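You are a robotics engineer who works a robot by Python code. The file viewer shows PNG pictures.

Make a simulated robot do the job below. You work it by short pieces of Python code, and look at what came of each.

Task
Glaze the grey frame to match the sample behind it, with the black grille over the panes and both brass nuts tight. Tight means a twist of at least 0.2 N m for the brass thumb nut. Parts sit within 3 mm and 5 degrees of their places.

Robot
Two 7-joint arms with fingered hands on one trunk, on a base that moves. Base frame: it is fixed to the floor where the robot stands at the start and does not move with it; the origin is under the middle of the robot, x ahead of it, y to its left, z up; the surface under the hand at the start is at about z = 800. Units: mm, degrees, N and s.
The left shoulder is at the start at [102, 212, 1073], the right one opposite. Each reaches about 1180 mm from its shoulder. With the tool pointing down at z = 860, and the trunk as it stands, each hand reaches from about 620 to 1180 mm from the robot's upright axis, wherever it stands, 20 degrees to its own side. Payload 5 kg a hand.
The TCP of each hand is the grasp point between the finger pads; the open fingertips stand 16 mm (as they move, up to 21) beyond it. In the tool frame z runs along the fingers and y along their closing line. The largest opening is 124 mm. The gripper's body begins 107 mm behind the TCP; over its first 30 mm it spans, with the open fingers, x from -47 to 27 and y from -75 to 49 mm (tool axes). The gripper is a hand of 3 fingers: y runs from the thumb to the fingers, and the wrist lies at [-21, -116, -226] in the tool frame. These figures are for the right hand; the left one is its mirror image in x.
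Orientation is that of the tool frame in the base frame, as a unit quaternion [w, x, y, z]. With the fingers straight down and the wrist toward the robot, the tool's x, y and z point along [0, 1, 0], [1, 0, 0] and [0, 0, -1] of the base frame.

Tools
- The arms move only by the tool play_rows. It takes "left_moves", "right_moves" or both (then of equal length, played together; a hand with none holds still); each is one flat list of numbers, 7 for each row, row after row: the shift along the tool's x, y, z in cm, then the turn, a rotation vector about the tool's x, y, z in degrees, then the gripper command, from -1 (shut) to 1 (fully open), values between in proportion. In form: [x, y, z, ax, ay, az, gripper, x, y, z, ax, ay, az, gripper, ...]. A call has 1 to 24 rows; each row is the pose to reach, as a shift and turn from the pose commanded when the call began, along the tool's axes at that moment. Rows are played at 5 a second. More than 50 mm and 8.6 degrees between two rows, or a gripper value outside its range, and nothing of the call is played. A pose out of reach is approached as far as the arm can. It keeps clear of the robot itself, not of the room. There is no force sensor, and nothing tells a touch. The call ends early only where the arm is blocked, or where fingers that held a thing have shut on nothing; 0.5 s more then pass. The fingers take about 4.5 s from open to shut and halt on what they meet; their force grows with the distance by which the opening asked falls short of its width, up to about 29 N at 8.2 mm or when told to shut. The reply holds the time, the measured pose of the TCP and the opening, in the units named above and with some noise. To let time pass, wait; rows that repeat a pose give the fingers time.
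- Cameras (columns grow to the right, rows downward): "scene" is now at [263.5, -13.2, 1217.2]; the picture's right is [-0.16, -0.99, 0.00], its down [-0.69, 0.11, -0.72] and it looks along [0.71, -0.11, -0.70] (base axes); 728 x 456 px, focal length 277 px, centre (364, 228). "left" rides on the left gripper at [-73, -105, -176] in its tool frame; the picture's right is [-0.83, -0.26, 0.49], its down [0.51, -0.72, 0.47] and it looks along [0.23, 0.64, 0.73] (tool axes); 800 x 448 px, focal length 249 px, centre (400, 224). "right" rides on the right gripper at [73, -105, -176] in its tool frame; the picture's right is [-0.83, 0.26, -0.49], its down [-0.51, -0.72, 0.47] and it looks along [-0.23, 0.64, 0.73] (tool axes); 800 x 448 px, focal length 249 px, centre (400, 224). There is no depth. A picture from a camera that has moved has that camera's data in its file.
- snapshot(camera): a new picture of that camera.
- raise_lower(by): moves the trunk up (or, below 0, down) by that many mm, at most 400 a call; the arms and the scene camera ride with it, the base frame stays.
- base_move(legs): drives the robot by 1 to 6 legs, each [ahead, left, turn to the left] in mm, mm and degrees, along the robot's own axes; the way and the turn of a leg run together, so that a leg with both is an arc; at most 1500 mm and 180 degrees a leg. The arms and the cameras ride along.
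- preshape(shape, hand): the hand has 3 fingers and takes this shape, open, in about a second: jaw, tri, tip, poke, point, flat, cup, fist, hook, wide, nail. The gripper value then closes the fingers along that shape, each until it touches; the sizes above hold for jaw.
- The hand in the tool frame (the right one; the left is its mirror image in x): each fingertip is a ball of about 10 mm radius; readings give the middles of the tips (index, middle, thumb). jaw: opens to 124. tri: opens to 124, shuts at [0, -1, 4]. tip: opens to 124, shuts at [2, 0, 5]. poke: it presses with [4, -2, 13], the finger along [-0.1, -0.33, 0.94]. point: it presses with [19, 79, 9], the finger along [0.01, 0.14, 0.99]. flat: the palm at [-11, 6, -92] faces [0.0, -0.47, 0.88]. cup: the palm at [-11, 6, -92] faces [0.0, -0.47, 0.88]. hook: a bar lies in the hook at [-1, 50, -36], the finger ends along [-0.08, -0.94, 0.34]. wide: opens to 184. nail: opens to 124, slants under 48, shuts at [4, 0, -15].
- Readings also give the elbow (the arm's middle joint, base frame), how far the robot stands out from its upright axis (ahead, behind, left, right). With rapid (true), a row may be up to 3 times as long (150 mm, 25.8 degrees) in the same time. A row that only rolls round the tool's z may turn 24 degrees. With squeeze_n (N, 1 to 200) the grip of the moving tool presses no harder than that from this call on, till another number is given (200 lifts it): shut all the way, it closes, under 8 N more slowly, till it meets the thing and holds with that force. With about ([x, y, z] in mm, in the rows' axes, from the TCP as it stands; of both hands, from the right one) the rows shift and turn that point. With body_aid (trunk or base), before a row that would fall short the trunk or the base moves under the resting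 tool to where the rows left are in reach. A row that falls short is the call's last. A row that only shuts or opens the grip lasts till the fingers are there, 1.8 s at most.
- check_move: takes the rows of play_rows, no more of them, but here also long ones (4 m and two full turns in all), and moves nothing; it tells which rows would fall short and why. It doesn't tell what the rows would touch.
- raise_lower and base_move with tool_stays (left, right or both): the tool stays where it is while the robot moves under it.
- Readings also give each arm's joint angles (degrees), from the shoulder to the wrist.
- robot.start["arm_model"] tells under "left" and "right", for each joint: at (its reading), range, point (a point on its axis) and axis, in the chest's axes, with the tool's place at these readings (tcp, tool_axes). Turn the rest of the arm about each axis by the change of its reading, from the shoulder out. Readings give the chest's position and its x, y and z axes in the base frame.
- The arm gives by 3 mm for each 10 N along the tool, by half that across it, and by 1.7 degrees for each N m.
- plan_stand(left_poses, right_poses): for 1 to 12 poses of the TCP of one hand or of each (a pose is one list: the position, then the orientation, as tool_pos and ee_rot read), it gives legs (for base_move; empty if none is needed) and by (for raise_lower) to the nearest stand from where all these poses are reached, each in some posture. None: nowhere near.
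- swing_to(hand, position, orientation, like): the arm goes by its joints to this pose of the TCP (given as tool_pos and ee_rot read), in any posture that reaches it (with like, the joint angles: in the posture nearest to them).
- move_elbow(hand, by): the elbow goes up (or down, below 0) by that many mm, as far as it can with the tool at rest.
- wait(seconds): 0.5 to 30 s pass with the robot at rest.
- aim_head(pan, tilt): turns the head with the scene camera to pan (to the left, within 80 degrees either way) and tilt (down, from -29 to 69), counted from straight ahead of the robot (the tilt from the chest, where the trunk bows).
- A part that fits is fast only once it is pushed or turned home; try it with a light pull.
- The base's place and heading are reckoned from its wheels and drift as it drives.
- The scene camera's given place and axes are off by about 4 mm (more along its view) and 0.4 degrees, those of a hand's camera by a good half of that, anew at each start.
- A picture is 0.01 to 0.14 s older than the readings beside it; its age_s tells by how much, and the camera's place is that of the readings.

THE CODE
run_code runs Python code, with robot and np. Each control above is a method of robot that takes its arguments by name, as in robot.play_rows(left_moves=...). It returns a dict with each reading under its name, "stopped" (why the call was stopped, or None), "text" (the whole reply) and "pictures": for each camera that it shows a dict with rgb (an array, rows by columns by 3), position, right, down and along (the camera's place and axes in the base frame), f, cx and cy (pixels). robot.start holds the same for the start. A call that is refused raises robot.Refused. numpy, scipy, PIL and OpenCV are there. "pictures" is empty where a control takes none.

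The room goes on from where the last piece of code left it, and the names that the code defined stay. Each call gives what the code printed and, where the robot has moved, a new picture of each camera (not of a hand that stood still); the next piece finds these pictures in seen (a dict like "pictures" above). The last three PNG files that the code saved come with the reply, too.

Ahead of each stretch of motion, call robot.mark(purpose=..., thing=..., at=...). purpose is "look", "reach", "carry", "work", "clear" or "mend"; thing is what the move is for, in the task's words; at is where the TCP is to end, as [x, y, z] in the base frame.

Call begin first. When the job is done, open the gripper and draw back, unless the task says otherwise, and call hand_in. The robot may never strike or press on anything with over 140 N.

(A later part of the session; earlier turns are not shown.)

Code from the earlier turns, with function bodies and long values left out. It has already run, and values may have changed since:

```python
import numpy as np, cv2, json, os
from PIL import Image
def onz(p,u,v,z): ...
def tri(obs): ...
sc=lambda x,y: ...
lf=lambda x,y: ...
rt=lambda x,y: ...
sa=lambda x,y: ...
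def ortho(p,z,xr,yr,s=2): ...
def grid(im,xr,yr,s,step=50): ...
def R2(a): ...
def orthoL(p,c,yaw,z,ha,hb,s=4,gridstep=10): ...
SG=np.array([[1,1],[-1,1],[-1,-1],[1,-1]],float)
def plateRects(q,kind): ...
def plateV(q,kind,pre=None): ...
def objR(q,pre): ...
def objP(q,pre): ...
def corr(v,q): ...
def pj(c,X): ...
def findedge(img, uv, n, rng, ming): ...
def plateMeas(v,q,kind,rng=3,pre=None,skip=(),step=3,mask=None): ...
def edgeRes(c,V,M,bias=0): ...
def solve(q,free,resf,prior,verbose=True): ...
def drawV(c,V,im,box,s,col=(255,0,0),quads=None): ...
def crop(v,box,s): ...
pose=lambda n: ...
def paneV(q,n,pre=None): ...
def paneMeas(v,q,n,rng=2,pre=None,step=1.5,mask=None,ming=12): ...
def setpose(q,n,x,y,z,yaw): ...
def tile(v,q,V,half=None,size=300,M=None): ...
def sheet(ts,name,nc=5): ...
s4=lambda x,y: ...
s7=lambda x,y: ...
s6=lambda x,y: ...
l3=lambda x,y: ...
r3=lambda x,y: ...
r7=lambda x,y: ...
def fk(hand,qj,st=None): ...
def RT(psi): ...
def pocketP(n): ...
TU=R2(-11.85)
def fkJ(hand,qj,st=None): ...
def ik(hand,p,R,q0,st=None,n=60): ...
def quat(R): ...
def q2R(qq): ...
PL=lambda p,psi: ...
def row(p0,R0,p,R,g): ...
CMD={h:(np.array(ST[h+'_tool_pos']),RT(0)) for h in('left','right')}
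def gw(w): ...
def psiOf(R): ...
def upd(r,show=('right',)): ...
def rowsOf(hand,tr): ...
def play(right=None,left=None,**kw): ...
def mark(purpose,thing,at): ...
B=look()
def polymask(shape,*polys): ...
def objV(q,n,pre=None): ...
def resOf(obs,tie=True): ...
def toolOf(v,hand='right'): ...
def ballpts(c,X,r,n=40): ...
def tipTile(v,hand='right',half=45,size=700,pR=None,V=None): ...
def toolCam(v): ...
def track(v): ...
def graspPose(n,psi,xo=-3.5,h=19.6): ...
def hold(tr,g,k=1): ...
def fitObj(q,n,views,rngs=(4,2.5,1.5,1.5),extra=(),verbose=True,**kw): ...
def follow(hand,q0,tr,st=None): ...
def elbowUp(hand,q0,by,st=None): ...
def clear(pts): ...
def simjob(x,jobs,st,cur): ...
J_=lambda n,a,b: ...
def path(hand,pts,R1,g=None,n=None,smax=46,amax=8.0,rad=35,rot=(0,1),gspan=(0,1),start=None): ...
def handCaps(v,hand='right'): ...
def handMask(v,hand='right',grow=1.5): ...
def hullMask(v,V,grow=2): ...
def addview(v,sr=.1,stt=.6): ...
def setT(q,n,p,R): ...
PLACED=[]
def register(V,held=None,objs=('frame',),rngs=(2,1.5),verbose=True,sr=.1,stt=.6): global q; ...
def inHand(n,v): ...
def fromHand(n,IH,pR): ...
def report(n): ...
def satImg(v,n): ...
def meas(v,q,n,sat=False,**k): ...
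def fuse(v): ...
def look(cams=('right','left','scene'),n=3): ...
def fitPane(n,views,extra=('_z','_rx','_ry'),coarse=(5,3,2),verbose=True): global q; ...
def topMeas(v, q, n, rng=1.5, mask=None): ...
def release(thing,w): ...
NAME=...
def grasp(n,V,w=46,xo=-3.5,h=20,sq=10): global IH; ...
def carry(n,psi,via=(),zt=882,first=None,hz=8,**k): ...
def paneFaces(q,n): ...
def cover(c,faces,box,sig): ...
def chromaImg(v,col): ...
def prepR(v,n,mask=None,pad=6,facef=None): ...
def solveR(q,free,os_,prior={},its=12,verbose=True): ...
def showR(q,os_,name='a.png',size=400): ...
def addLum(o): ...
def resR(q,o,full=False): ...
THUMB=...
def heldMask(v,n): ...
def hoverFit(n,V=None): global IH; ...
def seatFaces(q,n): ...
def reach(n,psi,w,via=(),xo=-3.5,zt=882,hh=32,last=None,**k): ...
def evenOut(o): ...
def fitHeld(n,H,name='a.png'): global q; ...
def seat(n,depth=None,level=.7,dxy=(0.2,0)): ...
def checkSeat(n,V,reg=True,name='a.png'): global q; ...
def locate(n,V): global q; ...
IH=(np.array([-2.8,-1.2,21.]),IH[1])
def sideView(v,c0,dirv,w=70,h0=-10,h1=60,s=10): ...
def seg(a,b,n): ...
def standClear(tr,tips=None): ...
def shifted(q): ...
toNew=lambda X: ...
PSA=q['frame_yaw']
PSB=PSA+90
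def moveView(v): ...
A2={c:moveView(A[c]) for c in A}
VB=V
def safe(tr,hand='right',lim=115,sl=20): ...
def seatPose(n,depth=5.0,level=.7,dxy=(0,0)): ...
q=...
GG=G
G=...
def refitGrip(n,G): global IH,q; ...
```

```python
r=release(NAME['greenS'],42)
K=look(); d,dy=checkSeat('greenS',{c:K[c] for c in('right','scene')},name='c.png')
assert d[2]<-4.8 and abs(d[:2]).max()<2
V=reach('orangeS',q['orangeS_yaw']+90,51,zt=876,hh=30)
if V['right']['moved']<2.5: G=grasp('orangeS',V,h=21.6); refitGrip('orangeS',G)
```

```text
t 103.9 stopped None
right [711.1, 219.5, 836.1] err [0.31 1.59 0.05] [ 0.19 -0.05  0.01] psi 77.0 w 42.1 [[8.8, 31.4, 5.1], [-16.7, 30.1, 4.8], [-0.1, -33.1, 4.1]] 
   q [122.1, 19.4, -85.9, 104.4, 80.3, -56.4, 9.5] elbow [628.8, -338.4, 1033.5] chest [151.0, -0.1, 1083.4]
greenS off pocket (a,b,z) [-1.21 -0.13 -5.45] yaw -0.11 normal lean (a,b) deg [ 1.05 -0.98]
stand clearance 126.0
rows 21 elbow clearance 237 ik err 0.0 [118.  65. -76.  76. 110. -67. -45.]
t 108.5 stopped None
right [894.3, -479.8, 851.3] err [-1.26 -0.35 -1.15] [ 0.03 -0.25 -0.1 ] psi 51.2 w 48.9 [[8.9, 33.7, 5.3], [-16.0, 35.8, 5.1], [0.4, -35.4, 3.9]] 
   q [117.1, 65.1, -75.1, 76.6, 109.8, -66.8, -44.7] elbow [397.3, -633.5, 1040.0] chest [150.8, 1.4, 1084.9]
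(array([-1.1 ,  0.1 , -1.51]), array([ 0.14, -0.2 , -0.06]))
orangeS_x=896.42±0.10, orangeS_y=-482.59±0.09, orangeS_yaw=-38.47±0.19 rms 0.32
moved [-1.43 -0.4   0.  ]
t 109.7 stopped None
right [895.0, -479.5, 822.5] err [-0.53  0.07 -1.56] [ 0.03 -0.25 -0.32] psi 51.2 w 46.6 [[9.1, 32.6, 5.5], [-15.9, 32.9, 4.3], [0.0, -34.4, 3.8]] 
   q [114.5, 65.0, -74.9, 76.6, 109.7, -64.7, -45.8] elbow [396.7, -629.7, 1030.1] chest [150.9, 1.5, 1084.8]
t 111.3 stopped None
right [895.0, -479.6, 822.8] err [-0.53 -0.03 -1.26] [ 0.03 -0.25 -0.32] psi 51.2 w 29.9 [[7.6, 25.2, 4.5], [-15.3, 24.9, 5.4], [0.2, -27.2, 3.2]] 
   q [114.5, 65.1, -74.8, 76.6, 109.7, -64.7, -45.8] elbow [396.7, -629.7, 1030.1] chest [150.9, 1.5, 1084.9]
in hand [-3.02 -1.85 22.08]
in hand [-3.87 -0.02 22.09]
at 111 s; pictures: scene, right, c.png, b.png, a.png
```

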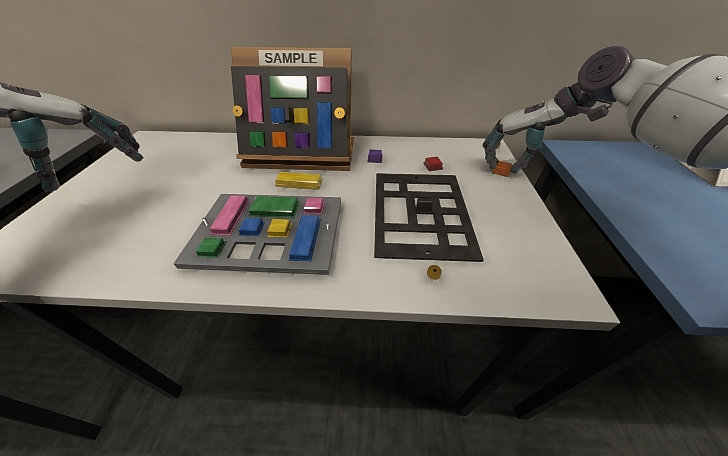

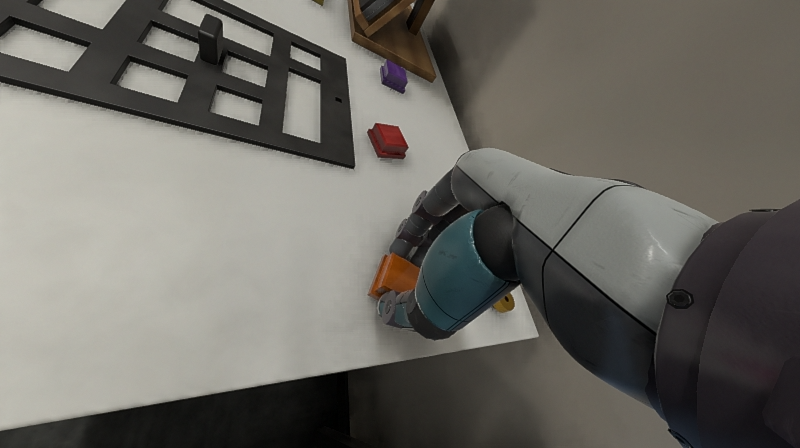

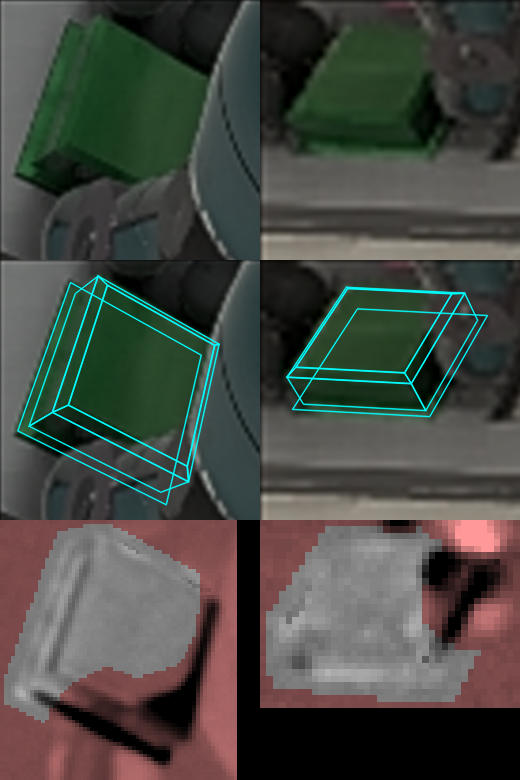

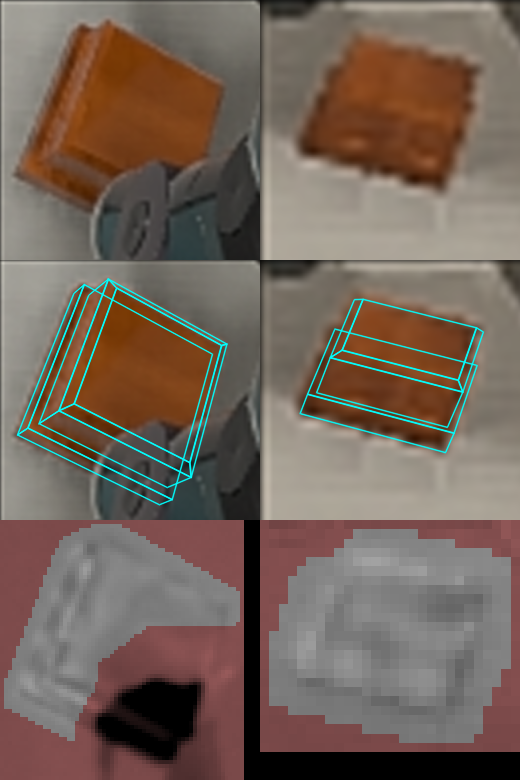

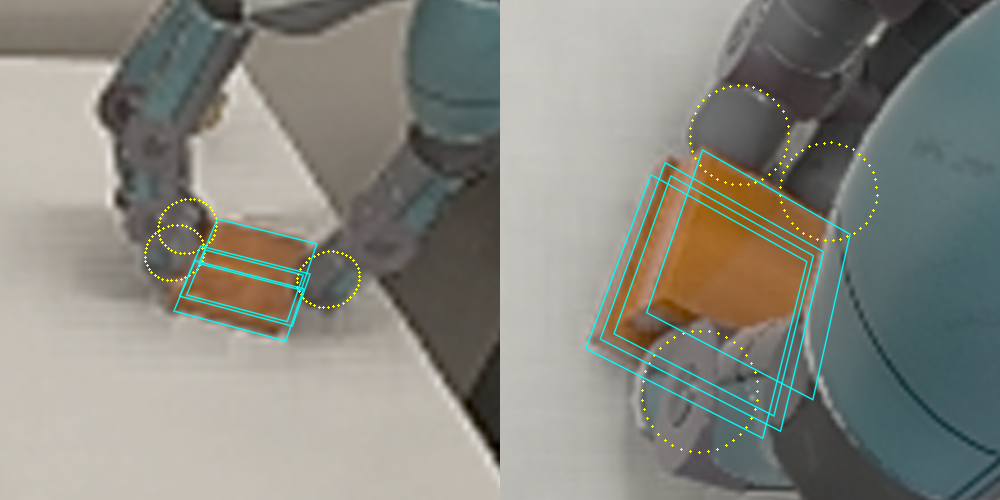

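```python
GO=G; VO=V
IH=(np.array([-3.5,-.9,22.]),IH[1])
H=carry('orangeS',PSA,zt=880)
```

```text
stand clearance 141.0
rows 20 elbow clearance 235 ik err 0.0 [ 123.   12.  -87.  114.   53. -107.  107.]
t 115.8 stopped None
right [706.5, 164.6, 846.1] err [ 1.73  1.47 -1.29] [ 0.22 -0.27  0.01] psi -11.8 w 30.4 [[7.6, 23.9, 4.8], [-15.3, 24.9, 5.4], [0.5, -27.6, 3.7]] 
   q [130.0, 11.6, -93.3, 113.5, 57.4, -100.9, 111.4] elbow [642.2, -271.9, 1098.1] chest [150.8, 1.5, 1085.2]
reg V43right [230] [-0.06 -0.02 -0.03  0.21  0.07  0.5 ] mad 0.10
reg V43left [257] [-0.    0.02 -0.03 -0.11  0.5  -0.85] mad 0.10
reg V43scene [128] [-0.01 -0.   -0.01  0.03 -0.17  0.05] mad 0.13
orangeS_x=705.90±0.09, orangeS_y=161.17±0.10, orangeS_z=823.78±0.08, orangeS_yaw=-101.16±0.20, orangeS_rx=0.59±0.30, orangeS_ry=1.18±0.18 rms 0.35
orangeS_x=705.85±0.08, orangeS_y=161.43±0.08, orangeS_z=823.87±0.06, orangeS_yaw=-101.29±0.17, orangeS_rx=0.35±0.22, orangeS_ry=1.37±0.14 rms 0.41
orangeS off pocket (a,b,z) [2.31 2.06 6.48] yaw 0.49 normal lean (a,b) deg [-0.34 -1.38]
in hand [-3.58 -0.22 21.91] track (array([ 1.92,  1.67, -1.59]), array([ 0.22, -0.29,  0.04]))
at 116 s; pictures: scene, right, a.png
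```

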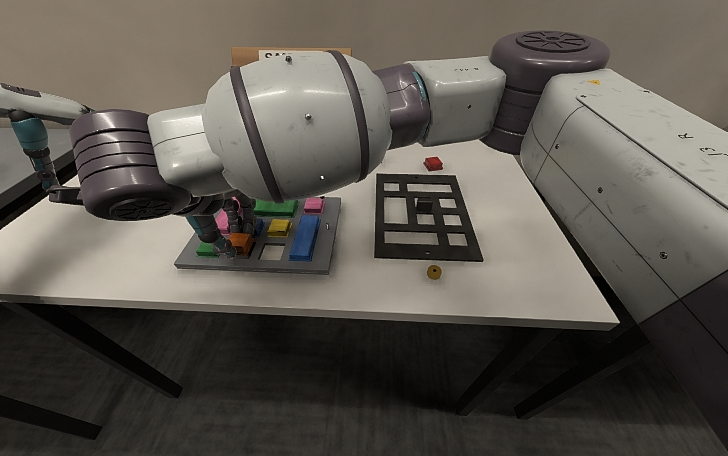

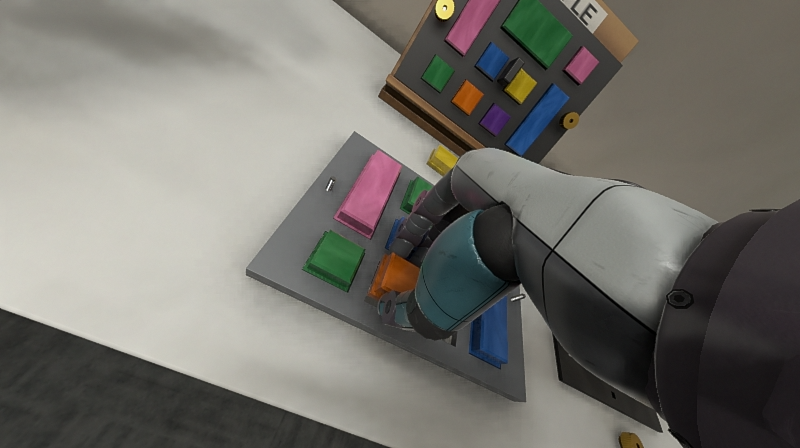

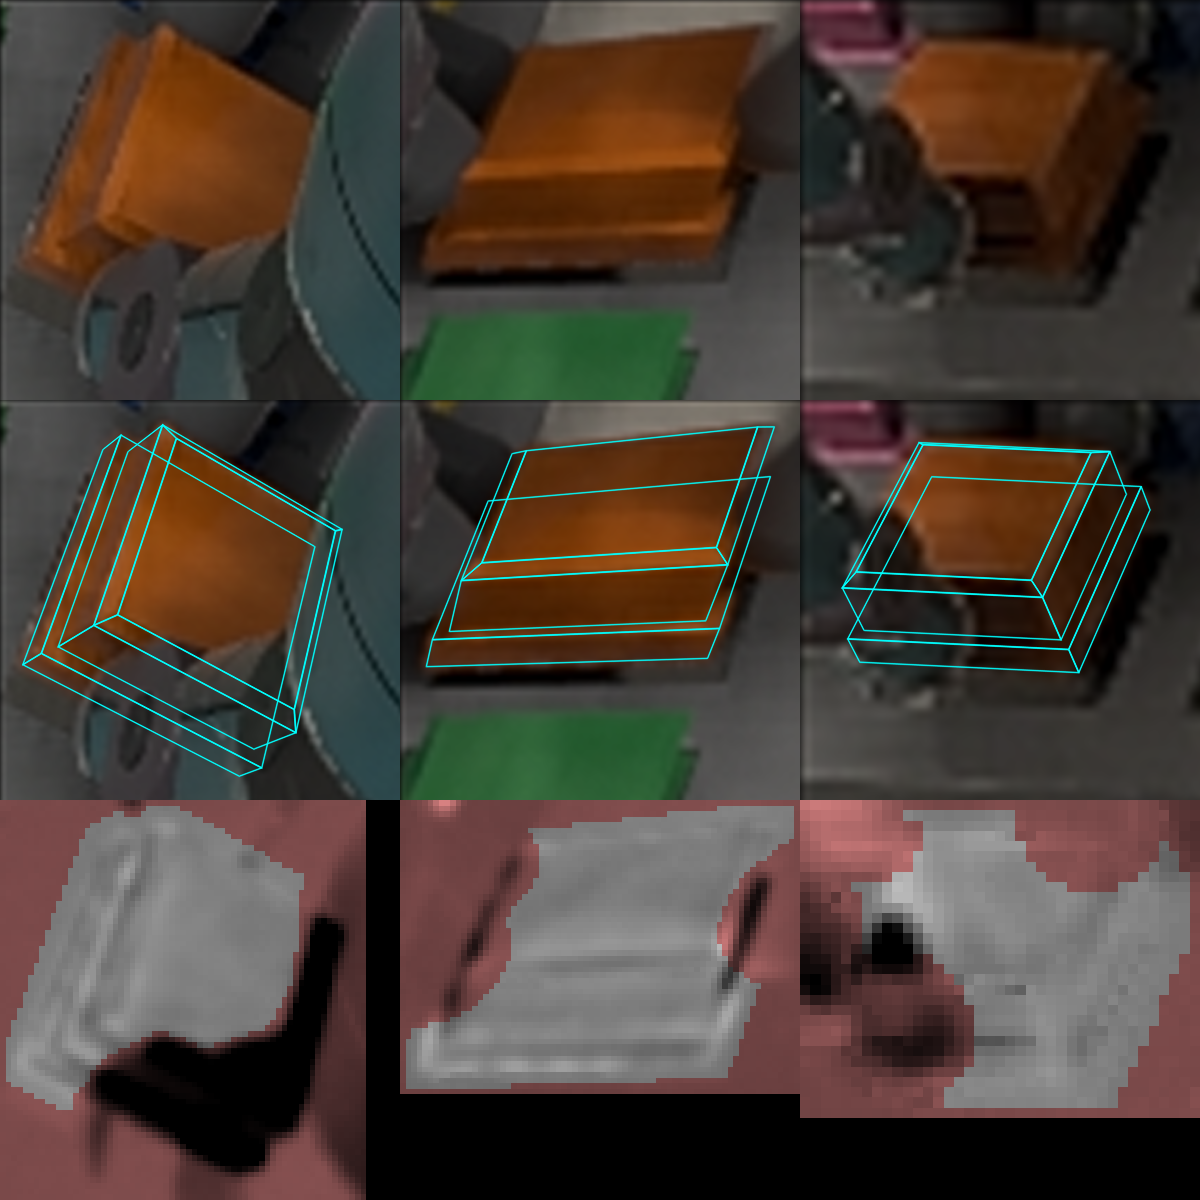

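```python
CMD['right']=(CMD['right'][0]+[.8,.4,-.4],CMD['right'][1]); H['right']['cmd']=dict(CMD)
K=seat('orangeS',depth=4.2,dxy=(0,0))
Image.fromarray(sideView(K['left'],pocketP('orangeS')+objR(q,'frame')@[0,11.5,0],objR(q,'frame')[:,0],s=7)).save('b.png')
```

```text
depth 4.2
t 116.8 stopped None
right [704.8, 163.5, 835.0] err [ 1.16  0.67 -0.82] [-0.02 -0.58 -0.07] psi -12.3 w 30.3 [[7.6, 23.9, 4.8], [-14.6, 23.8, 5.2], [0.5, -27.6, 3.7]] 
   q [129.5, 11.0, -93.9, 113.2, 57.1, -101.7, 111.9] elbow [645.3, -268.1, 1093.9] chest [150.6, 1.3, 1085.3]
orangeS off pocket (a,b,z) [ 0.71  0.09 -4.  ] yaw -0.09 normal lean (a,b) deg [-0.48 -0.3 ]
at 117 s; pictures: scene, right, a.png, b.png
```

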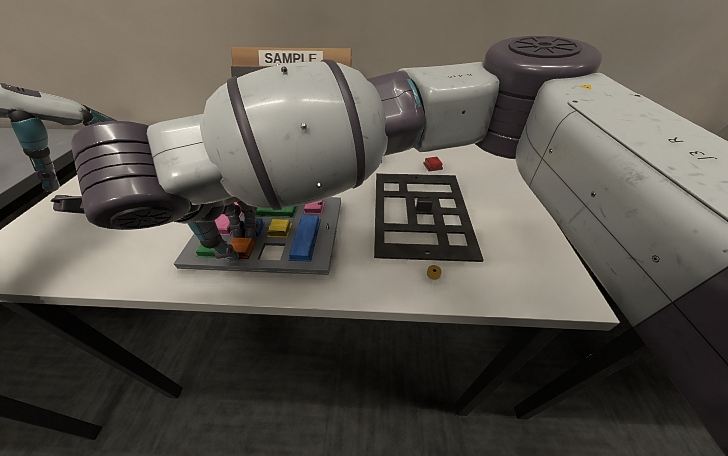

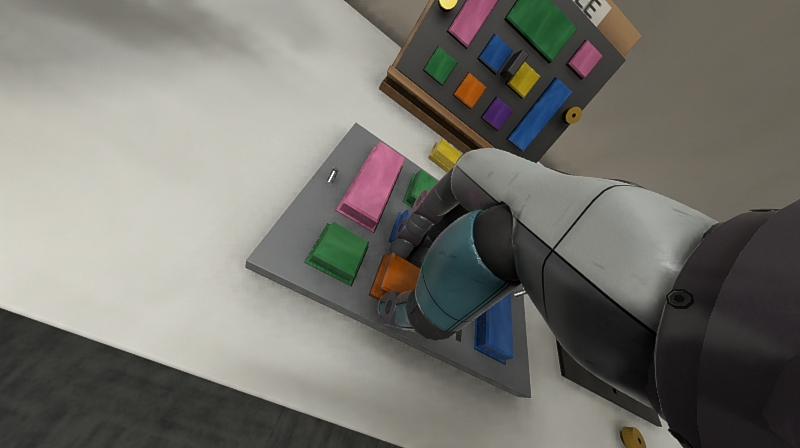

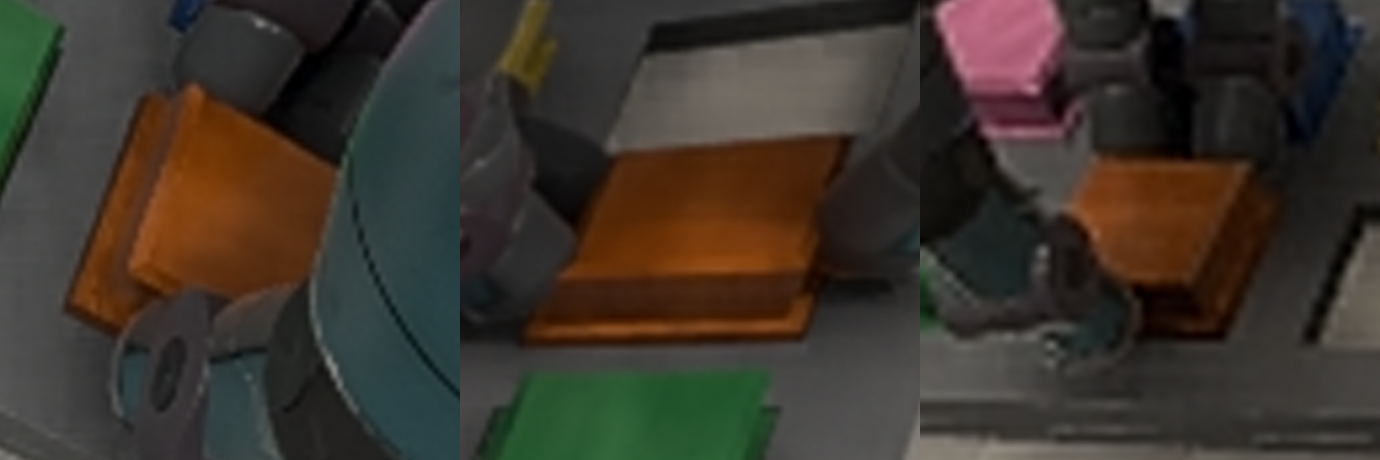

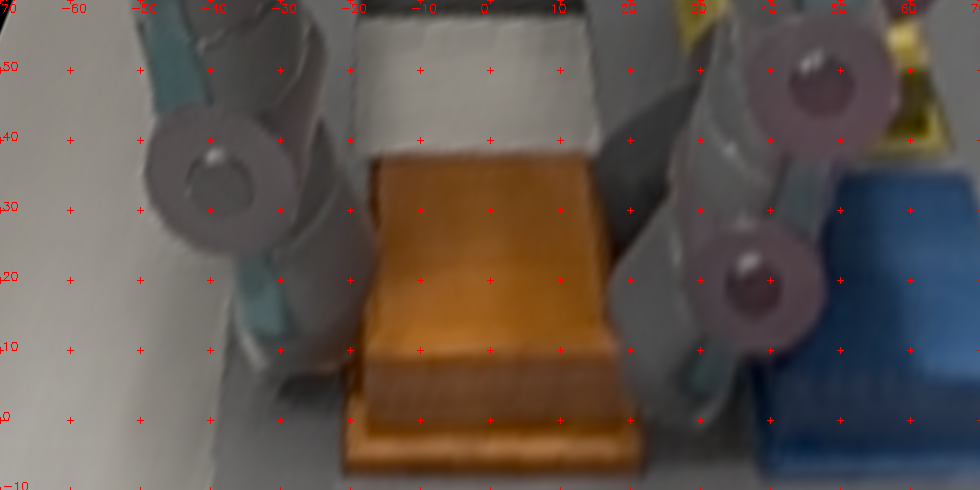

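```python
r=release(NAME['orangeS'],37.5)
K=look(); d,dy=checkSeat('orangeS',K,name='c.png')
Image.fromarray(sideView(K['left'],pocketP('orangeS')+objR(q,'frame')@[0,11.5,0],objR(q,'frame')[:,0],s=7)).save('b.png')
```

```text
t 118.0 stopped None
right [702.9, 164.1, 836.0] err [-0.74  1.27  0.18] [-0.16 -0.4  -0.07] psi -12.3 w 35.4 [[7.7, 28.2, 5.4], [-14.8, 26.3, 5.7], [-0.4, -29.9, 3.8]] 
   q [129.4, 10.9, -93.9, 113.2, 57.3, -101.8, 111.8] elbow [645.3, -268.1, 1093.9] chest [150.3, 1.5, 1085.3]
orangeS off pocket (a,b,z) [-0.02  0.76 -5.85] yaw 1.05 normal lean (a,b) deg [-2.57 -0.25]
at 118 s; pictures: scene, right, c.png, b.png
```

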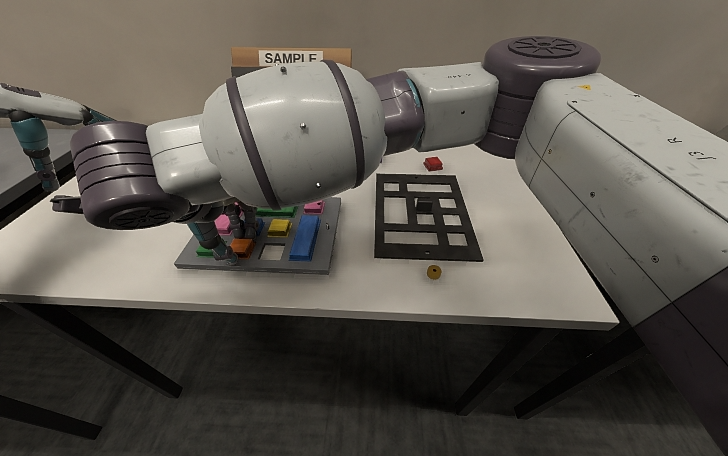

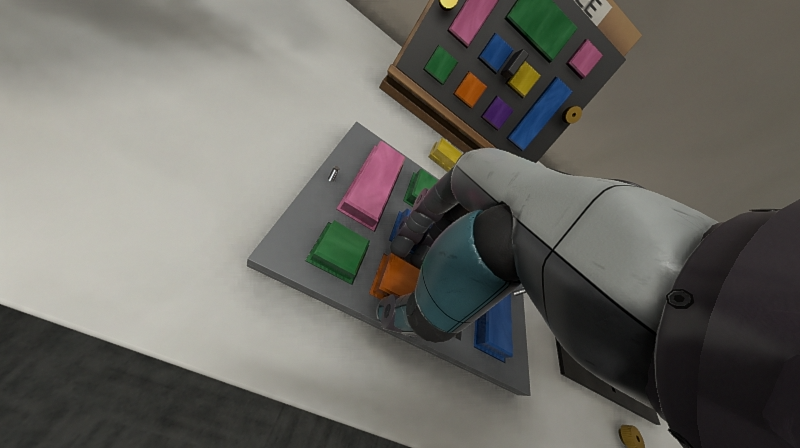

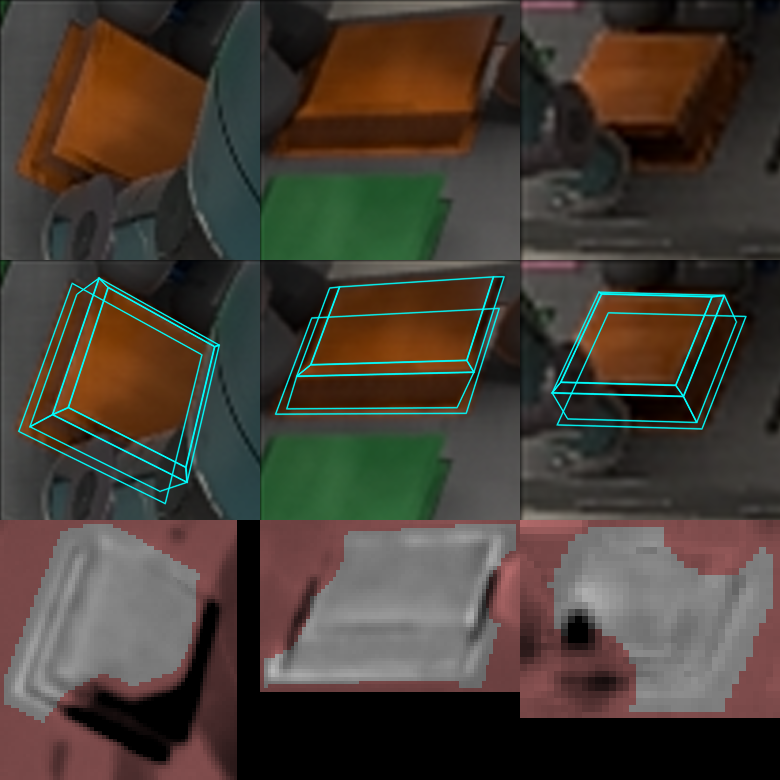

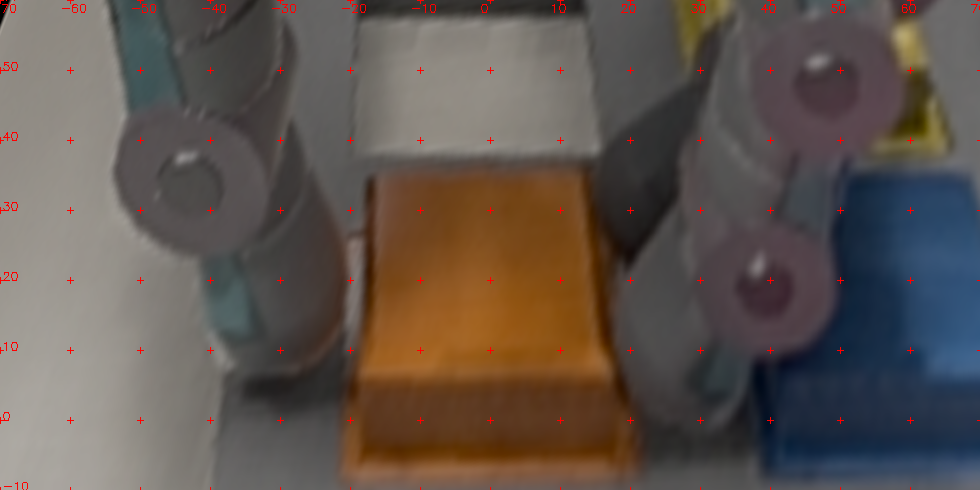

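```python
V=reach('purpleS',q['purpleS_yaw'],51,via=[TU@[880,45,876]],zt=876,hh=30)
K={'scene':V['scene'],'left':look(('left',))['left']}
checkSeat('orangeS',K,name='c.png'); checkSeat('blueS',K,False,None); checkSeat('greenS',K,False,None)
if V['right']['moved']<2.5: G=grasp('purpleS',V,h=21.8); refitGrip('purpleS',G)
```

```text
stand clearance 33.0
rows 16 elbow clearance 287 ik err 0.0 [129.  35. -93.  83.  58. -73.  68.]
t 122.0 stopped None
right [1016.8, -153.1, 853.1] err [-0.51 -0.33  0.65] [-0.11 -0.23 -0.22] psi -14.1 w 49.1 [[9.8, 35.0, 4.7], [-14.4, 36.1, 4.7], [-0.5, -35.9, 4.6]] 
   q [129.2, 34.8, -93.0, 83.7, 57.8, -72.8, 68.7] elbow [580.1, -454.0, 1090.1] chest [150.9, 1.5, 1085.3]
(array([-0.29, -0.38,  0.54]), array([-0.07, -0.23, -0.16]))
purpleS_x=1016.45±0.07, purpleS_y=-157.55±0.06, purpleS_yaw=-14.48±0.18 rms 0.46
moved [ 0.66 -1.55  0.  ]
orangeS off pocket (a,b,z) [-0.55  0.35 -6.06] yaw 0.16 normal lean (a,b) deg [-0.27  0.95]
blueS off pocket (a,b,z) [ 0.46  0.09 -6.01] yaw -0.08 normal lean (a,b) deg [-0.    0.84]
greenS off pocket (a,b,z) [-0.39  0.18 -6.06] yaw -0.32 normal lean (a,b) deg [0.07 0.86]
t 123.2 stopped None
right [1019.3, -154.9, 822.7] err [ 0.52 -0.82  0.49] [-0.11 -0.23 -0.15] psi -14.6 w 46.8 [[8.7, 33.1, 5.5], [-14.7, 32.8, 4.8], [0.6, -34.2, 3.9]] 
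   q [126.9, 34.6, -93.2, 83.2, 55.7, -71.6, 70.0] elbow [580.9, -452.1, 1070.2] chest [150.7, 1.5, 1085.3]
t 124.8 stopped None
right [1019.4, -154.8, 822.2] err [ 0.62 -0.72 -0.01] [-0.02 -0.16 -0.15] psi -14.6 w 32.3 [[8.9, 25.8, 4.9], [-16.4, 25.1, 5.0], [-0.2, -26.4, 3.3]] 
   q [126.9, 34.6, -93.2, 83.2, 55.7, -71.6, 70.0] elbow [580.9, -452.1, 1070.2] chest [150.9, 1.4, 1085.3]
in hand [-3.55 -2.52 21.36]
in hand [-4.01  0.23 21.37]
at 125 s; pictures: scene, right, b.png, c.png, a.png
```

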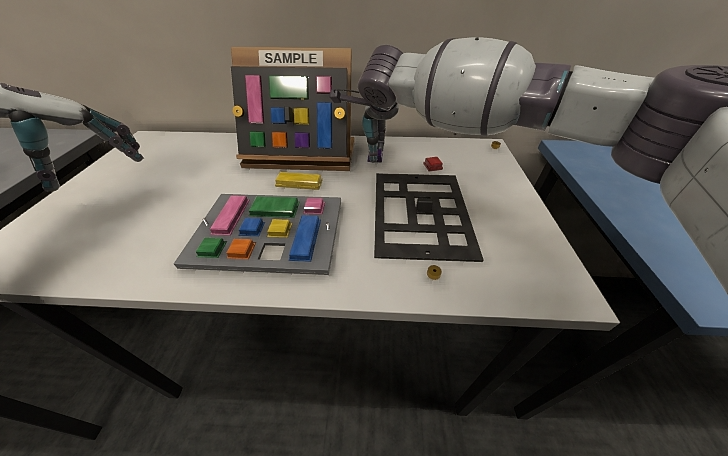

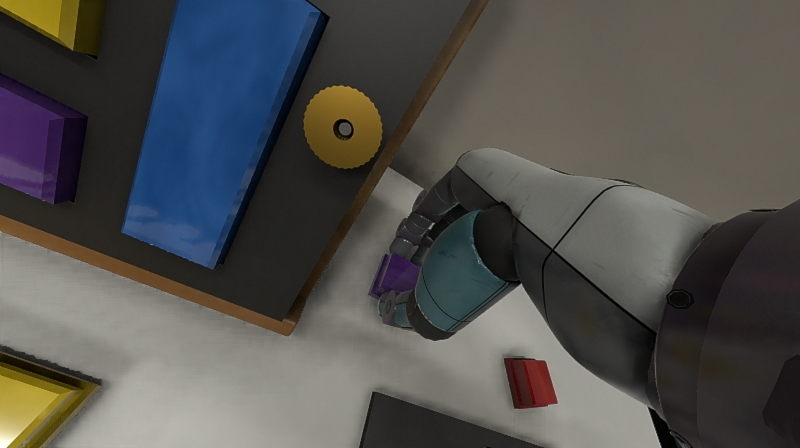

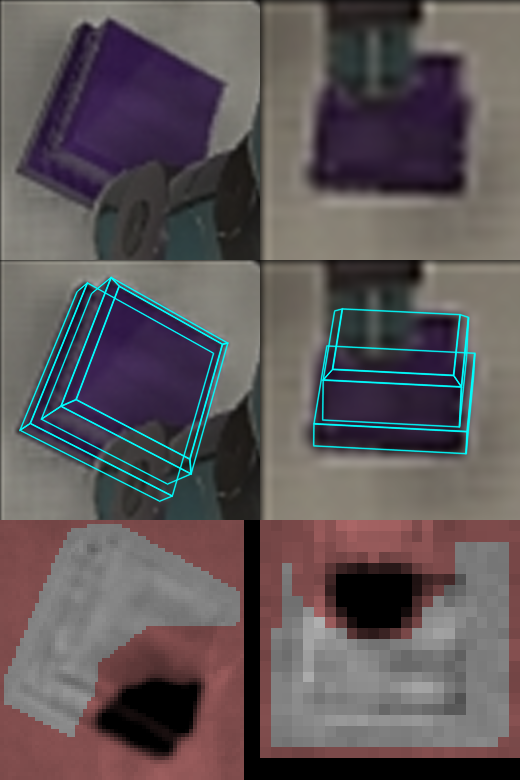

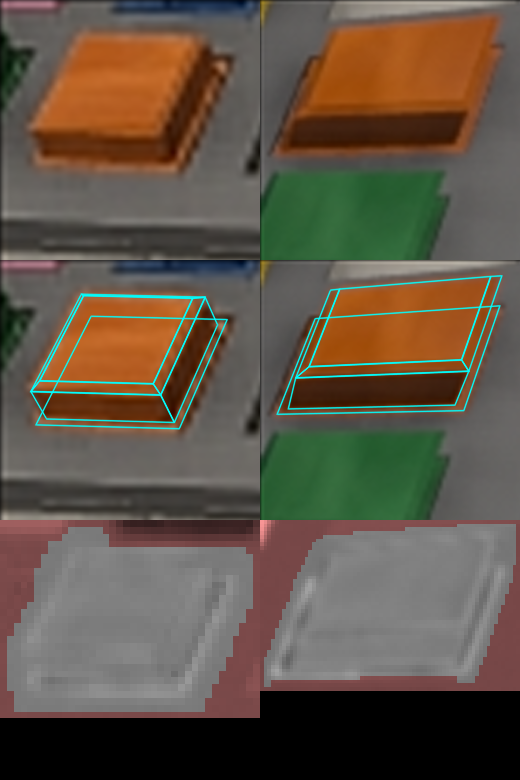

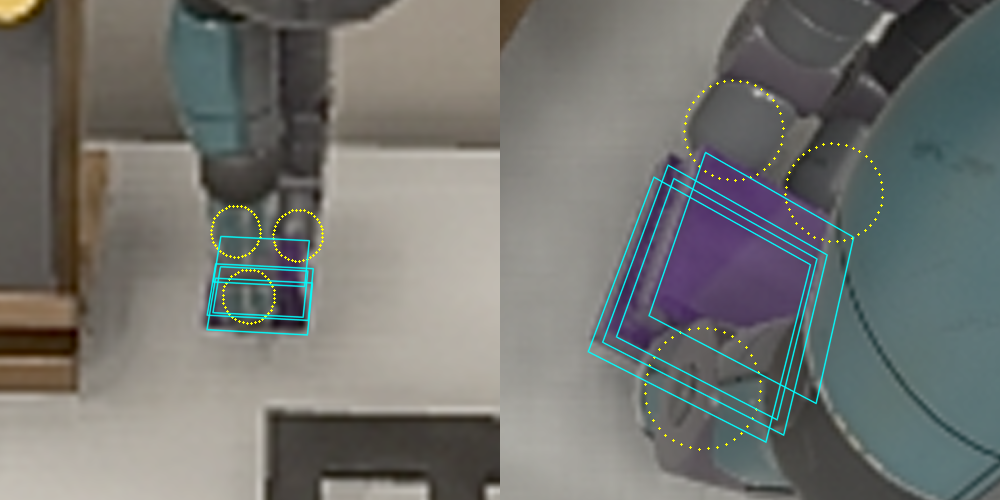

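```python
GP=G; VP=V
H=carry('purpleS',PSA,via=[TU@[900,55,880]],zt=880)
```

```text
stand clearance 32.0
rows 15 elbow clearance 273 ik err 0.0 [ 130.   19.  -93.  121.   57. -102.  111.]
t 128.3 stopped None
right [693.6, 108.2, 846.5] err [ 1.67  1.12 -0.26] [-0.09 -0.07 -0.15] psi -11.9 w 32.1 [[8.9, 25.8, 4.9], [-15.7, 24.6, 5.3], [-0.2, -26.4, 3.3]] 
   q [130.0, 18.4, -93.2, 120.7, 57.2, -101.4, 111.5] elbow [629.6, -327.1, 1094.7] chest [150.7, 1.7, 1085.4]
reg V49right [268] [-0.03 -0.08 -0.09 -0.18  1.44  0.21] mad 0.10
reg V49left [250] [-0.08  0.01 -0.06  0.01  0.47 -1.05] mad 0.11
reg V49scene [103] [ 0.01 -0.01 -0.04  0.   -0.15 -0.04] mad 0.13
purpleS_x=691.34±0.10, purpleS_y=104.35±0.11, purpleS_z=825.04±0.10, purpleS_yaw=-12.16±0.22, purpleS_rx=-0.69±0.24, purpleS_ry=1.06±0.33 rms 0.34
purpleS_x=691.29±0.08, purpleS_y=104.27±0.08, purpleS_z=824.88±0.07, purpleS_yaw=-11.87±0.16, purpleS_rx=-0.91±0.18, purpleS_ry=0.85±0.20 rms 0.45
purpleS off pocket (a,b,z) [-0.28  1.12  7.48] yaw -0.09 normal lean (a,b) deg [0.85 0.9 ]
in hand [-4.14 -1.35 21.38] track (array([ 1.49,  1.  , -0.51]), array([-0.11, -0.12, -0.03]))
at 128 s; pictures: scene, right, a.png
```

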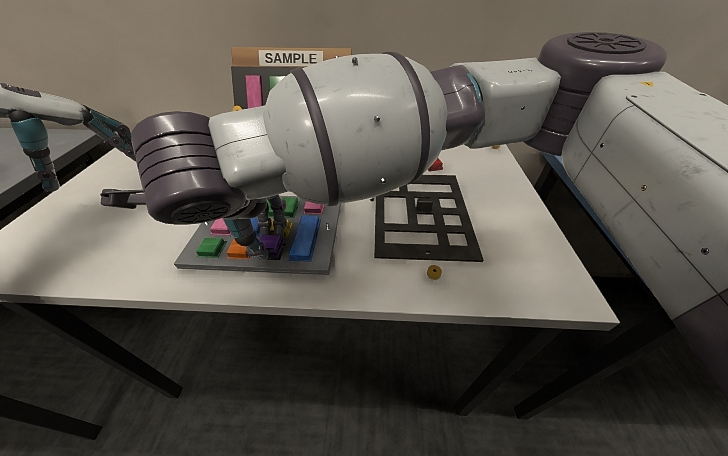

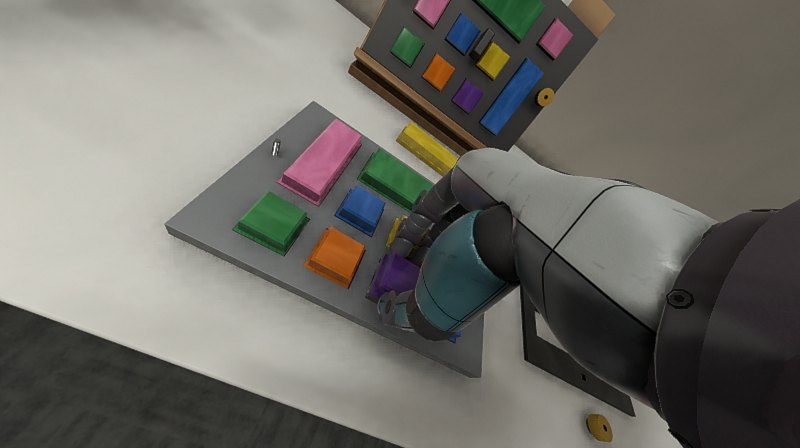

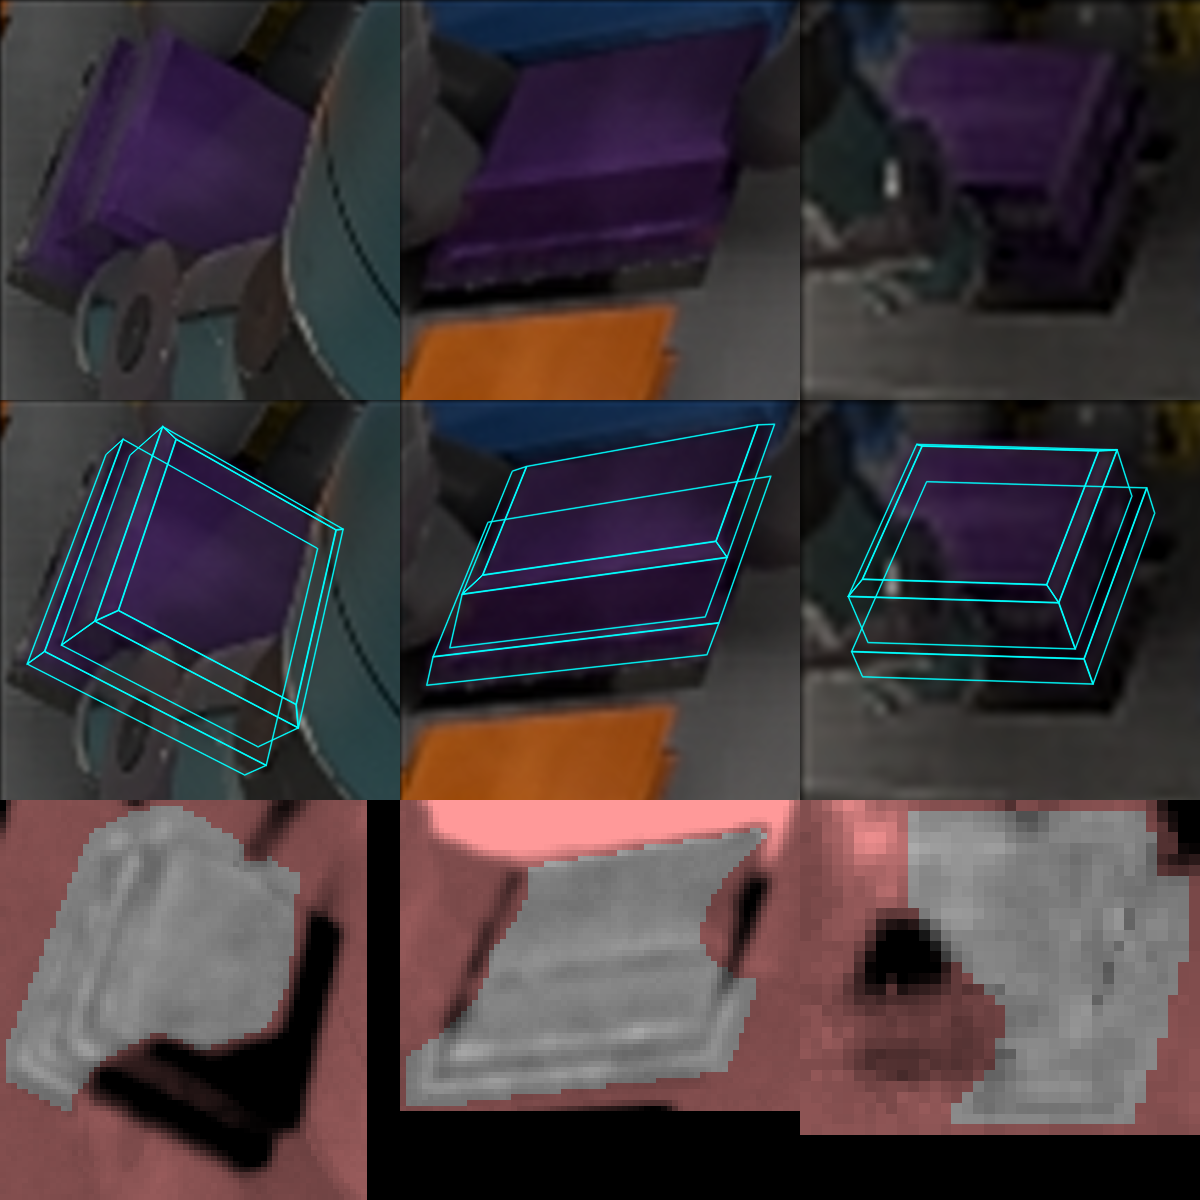

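```python
K=seat('purpleS',depth=3.6,dxy=(-.5,-.3))
```

```text
depth 3.6
t 129.2 stopped None
right [691.0, 106.5, 834.9] err [-0.89  0.6  -0.71] [ 0.05 -0.32 -0.18] psi -11.9 w 32.4 [[8.9, 25.8, 4.9], [-15.7, 24.6, 5.3], [-0.2, -26.4, 3.3]] 
   q [129.1, 18.7, -94.0, 121.5, 55.1, -101.0, 112.5] elbow [629.3, -328.4, 1088.5] chest [150.4, 1.5, 1085.4]
purpleS off pocket (a,b,z) [-1.77 -0.7  -3.63] yaw -0.09 normal lean (a,b) deg [0.05 0.07]
at 129 s; pictures: scene, right, a.png
```

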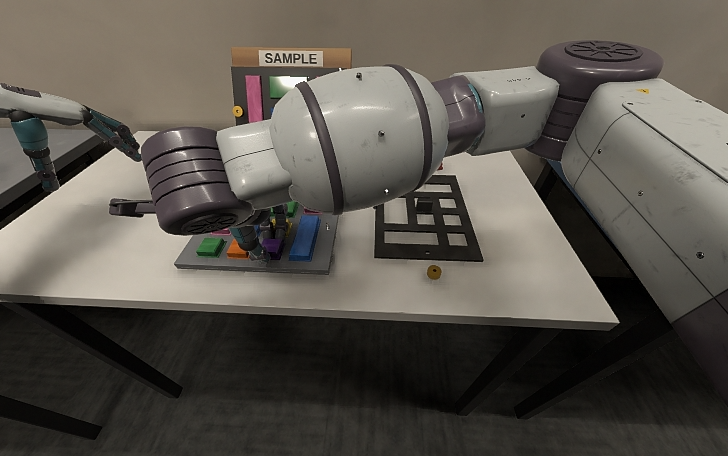

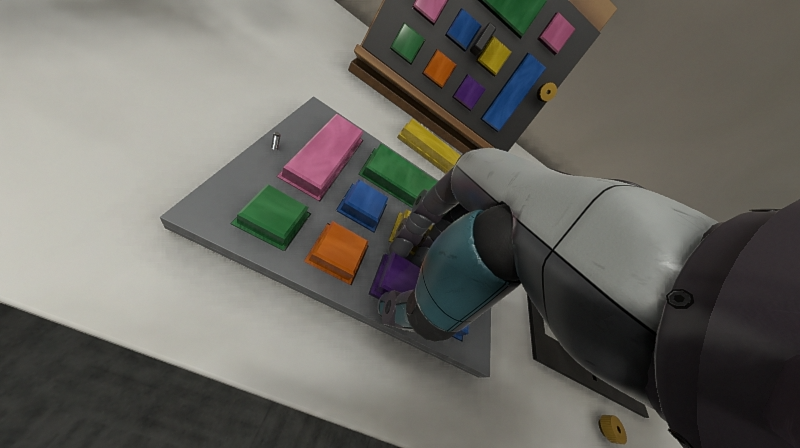

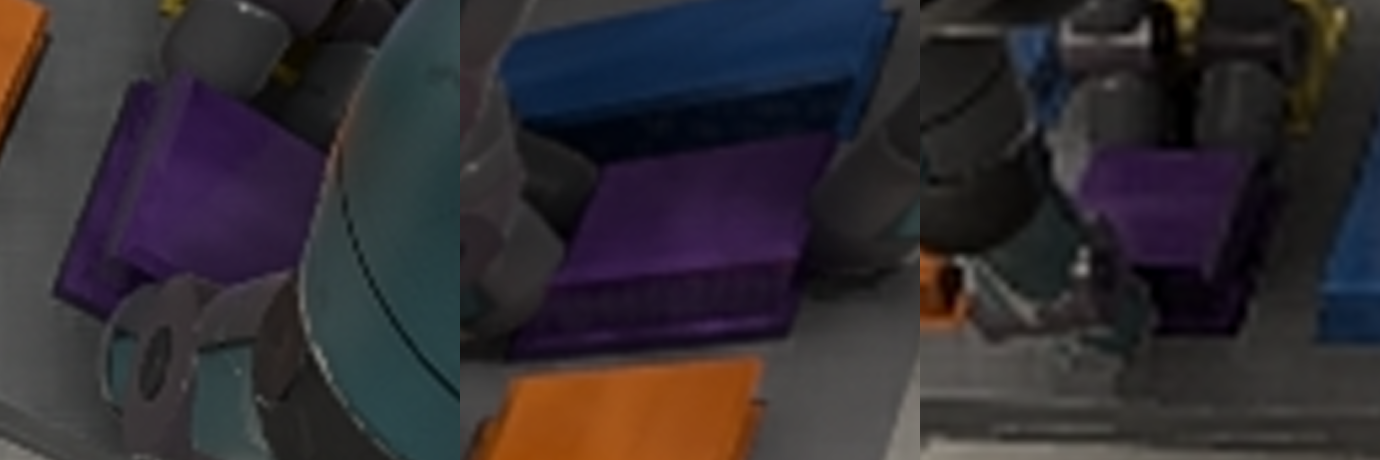

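```python
r=release(NAME['purpleS'],38)
K=look(); d,dy=checkSeat('purpleS',K,name='c.png')
# handle of the grille in several earlier views
def handleV(q):
    return np.array([[q['hd_a']+s[0]*q['hd_l'],q['hd_b']+s[1]*q['hd_w'],z] for z in (0,q['hd_h']) for s in SG])@objR(q,'grille').T+objP(q,'grille')
q.update(hd_a=-7,hd_b=0,hd_l=17,hd_w=6,hd_h=28)
sv=list(PLACED)
hv=[GO['right'],VO['right']]
for v in hv: register({'r':v},None,('grille',))
hv+=[A2['right'],moveView(B['right']),VB['right'],GG['scene']]
ts=[]
for v in hv:
    v=dict(v,rgb=(255*(v['rgbf']/255)**.55).astype(np.uint8)); ts.append(tile(v,q,handleV(q),size=460))
sheet(ts,'a.png',3)
```

```text
t 130.3 stopped None
right [690.8, 106.5, 834.7] err [-1.09  0.6  -0.91] [ 0.03 -0.48 -0.18] psi -11.9 w 36.3 [[9.0, 27.2, 5.7], [-15.8, 26.0, 3.2], [0.1, -29.2, 2.8]] 
   q [129.1, 18.7, -94.1, 121.5, 55.1, -101.1, 112.5] elbow [631.7, -330.1, 1088.1] chest [150.4, 1.5, 1085.4]
purpleS off pocket (a,b,z) [ 0.19  0.17 -4.9 ] yaw -0.16 normal lean (a,b) deg [-3.66  0.72]
reg V42right [581] [ 0.03  0.07  0.02  0.24 -0.37  0.77] mad 0.26
reg V41right [626] [-0.    0.06 -0.01  1.23 -0.59  0.55] mad 0.20
at 130 s; pictures: scene, right, c.png, a.png
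```

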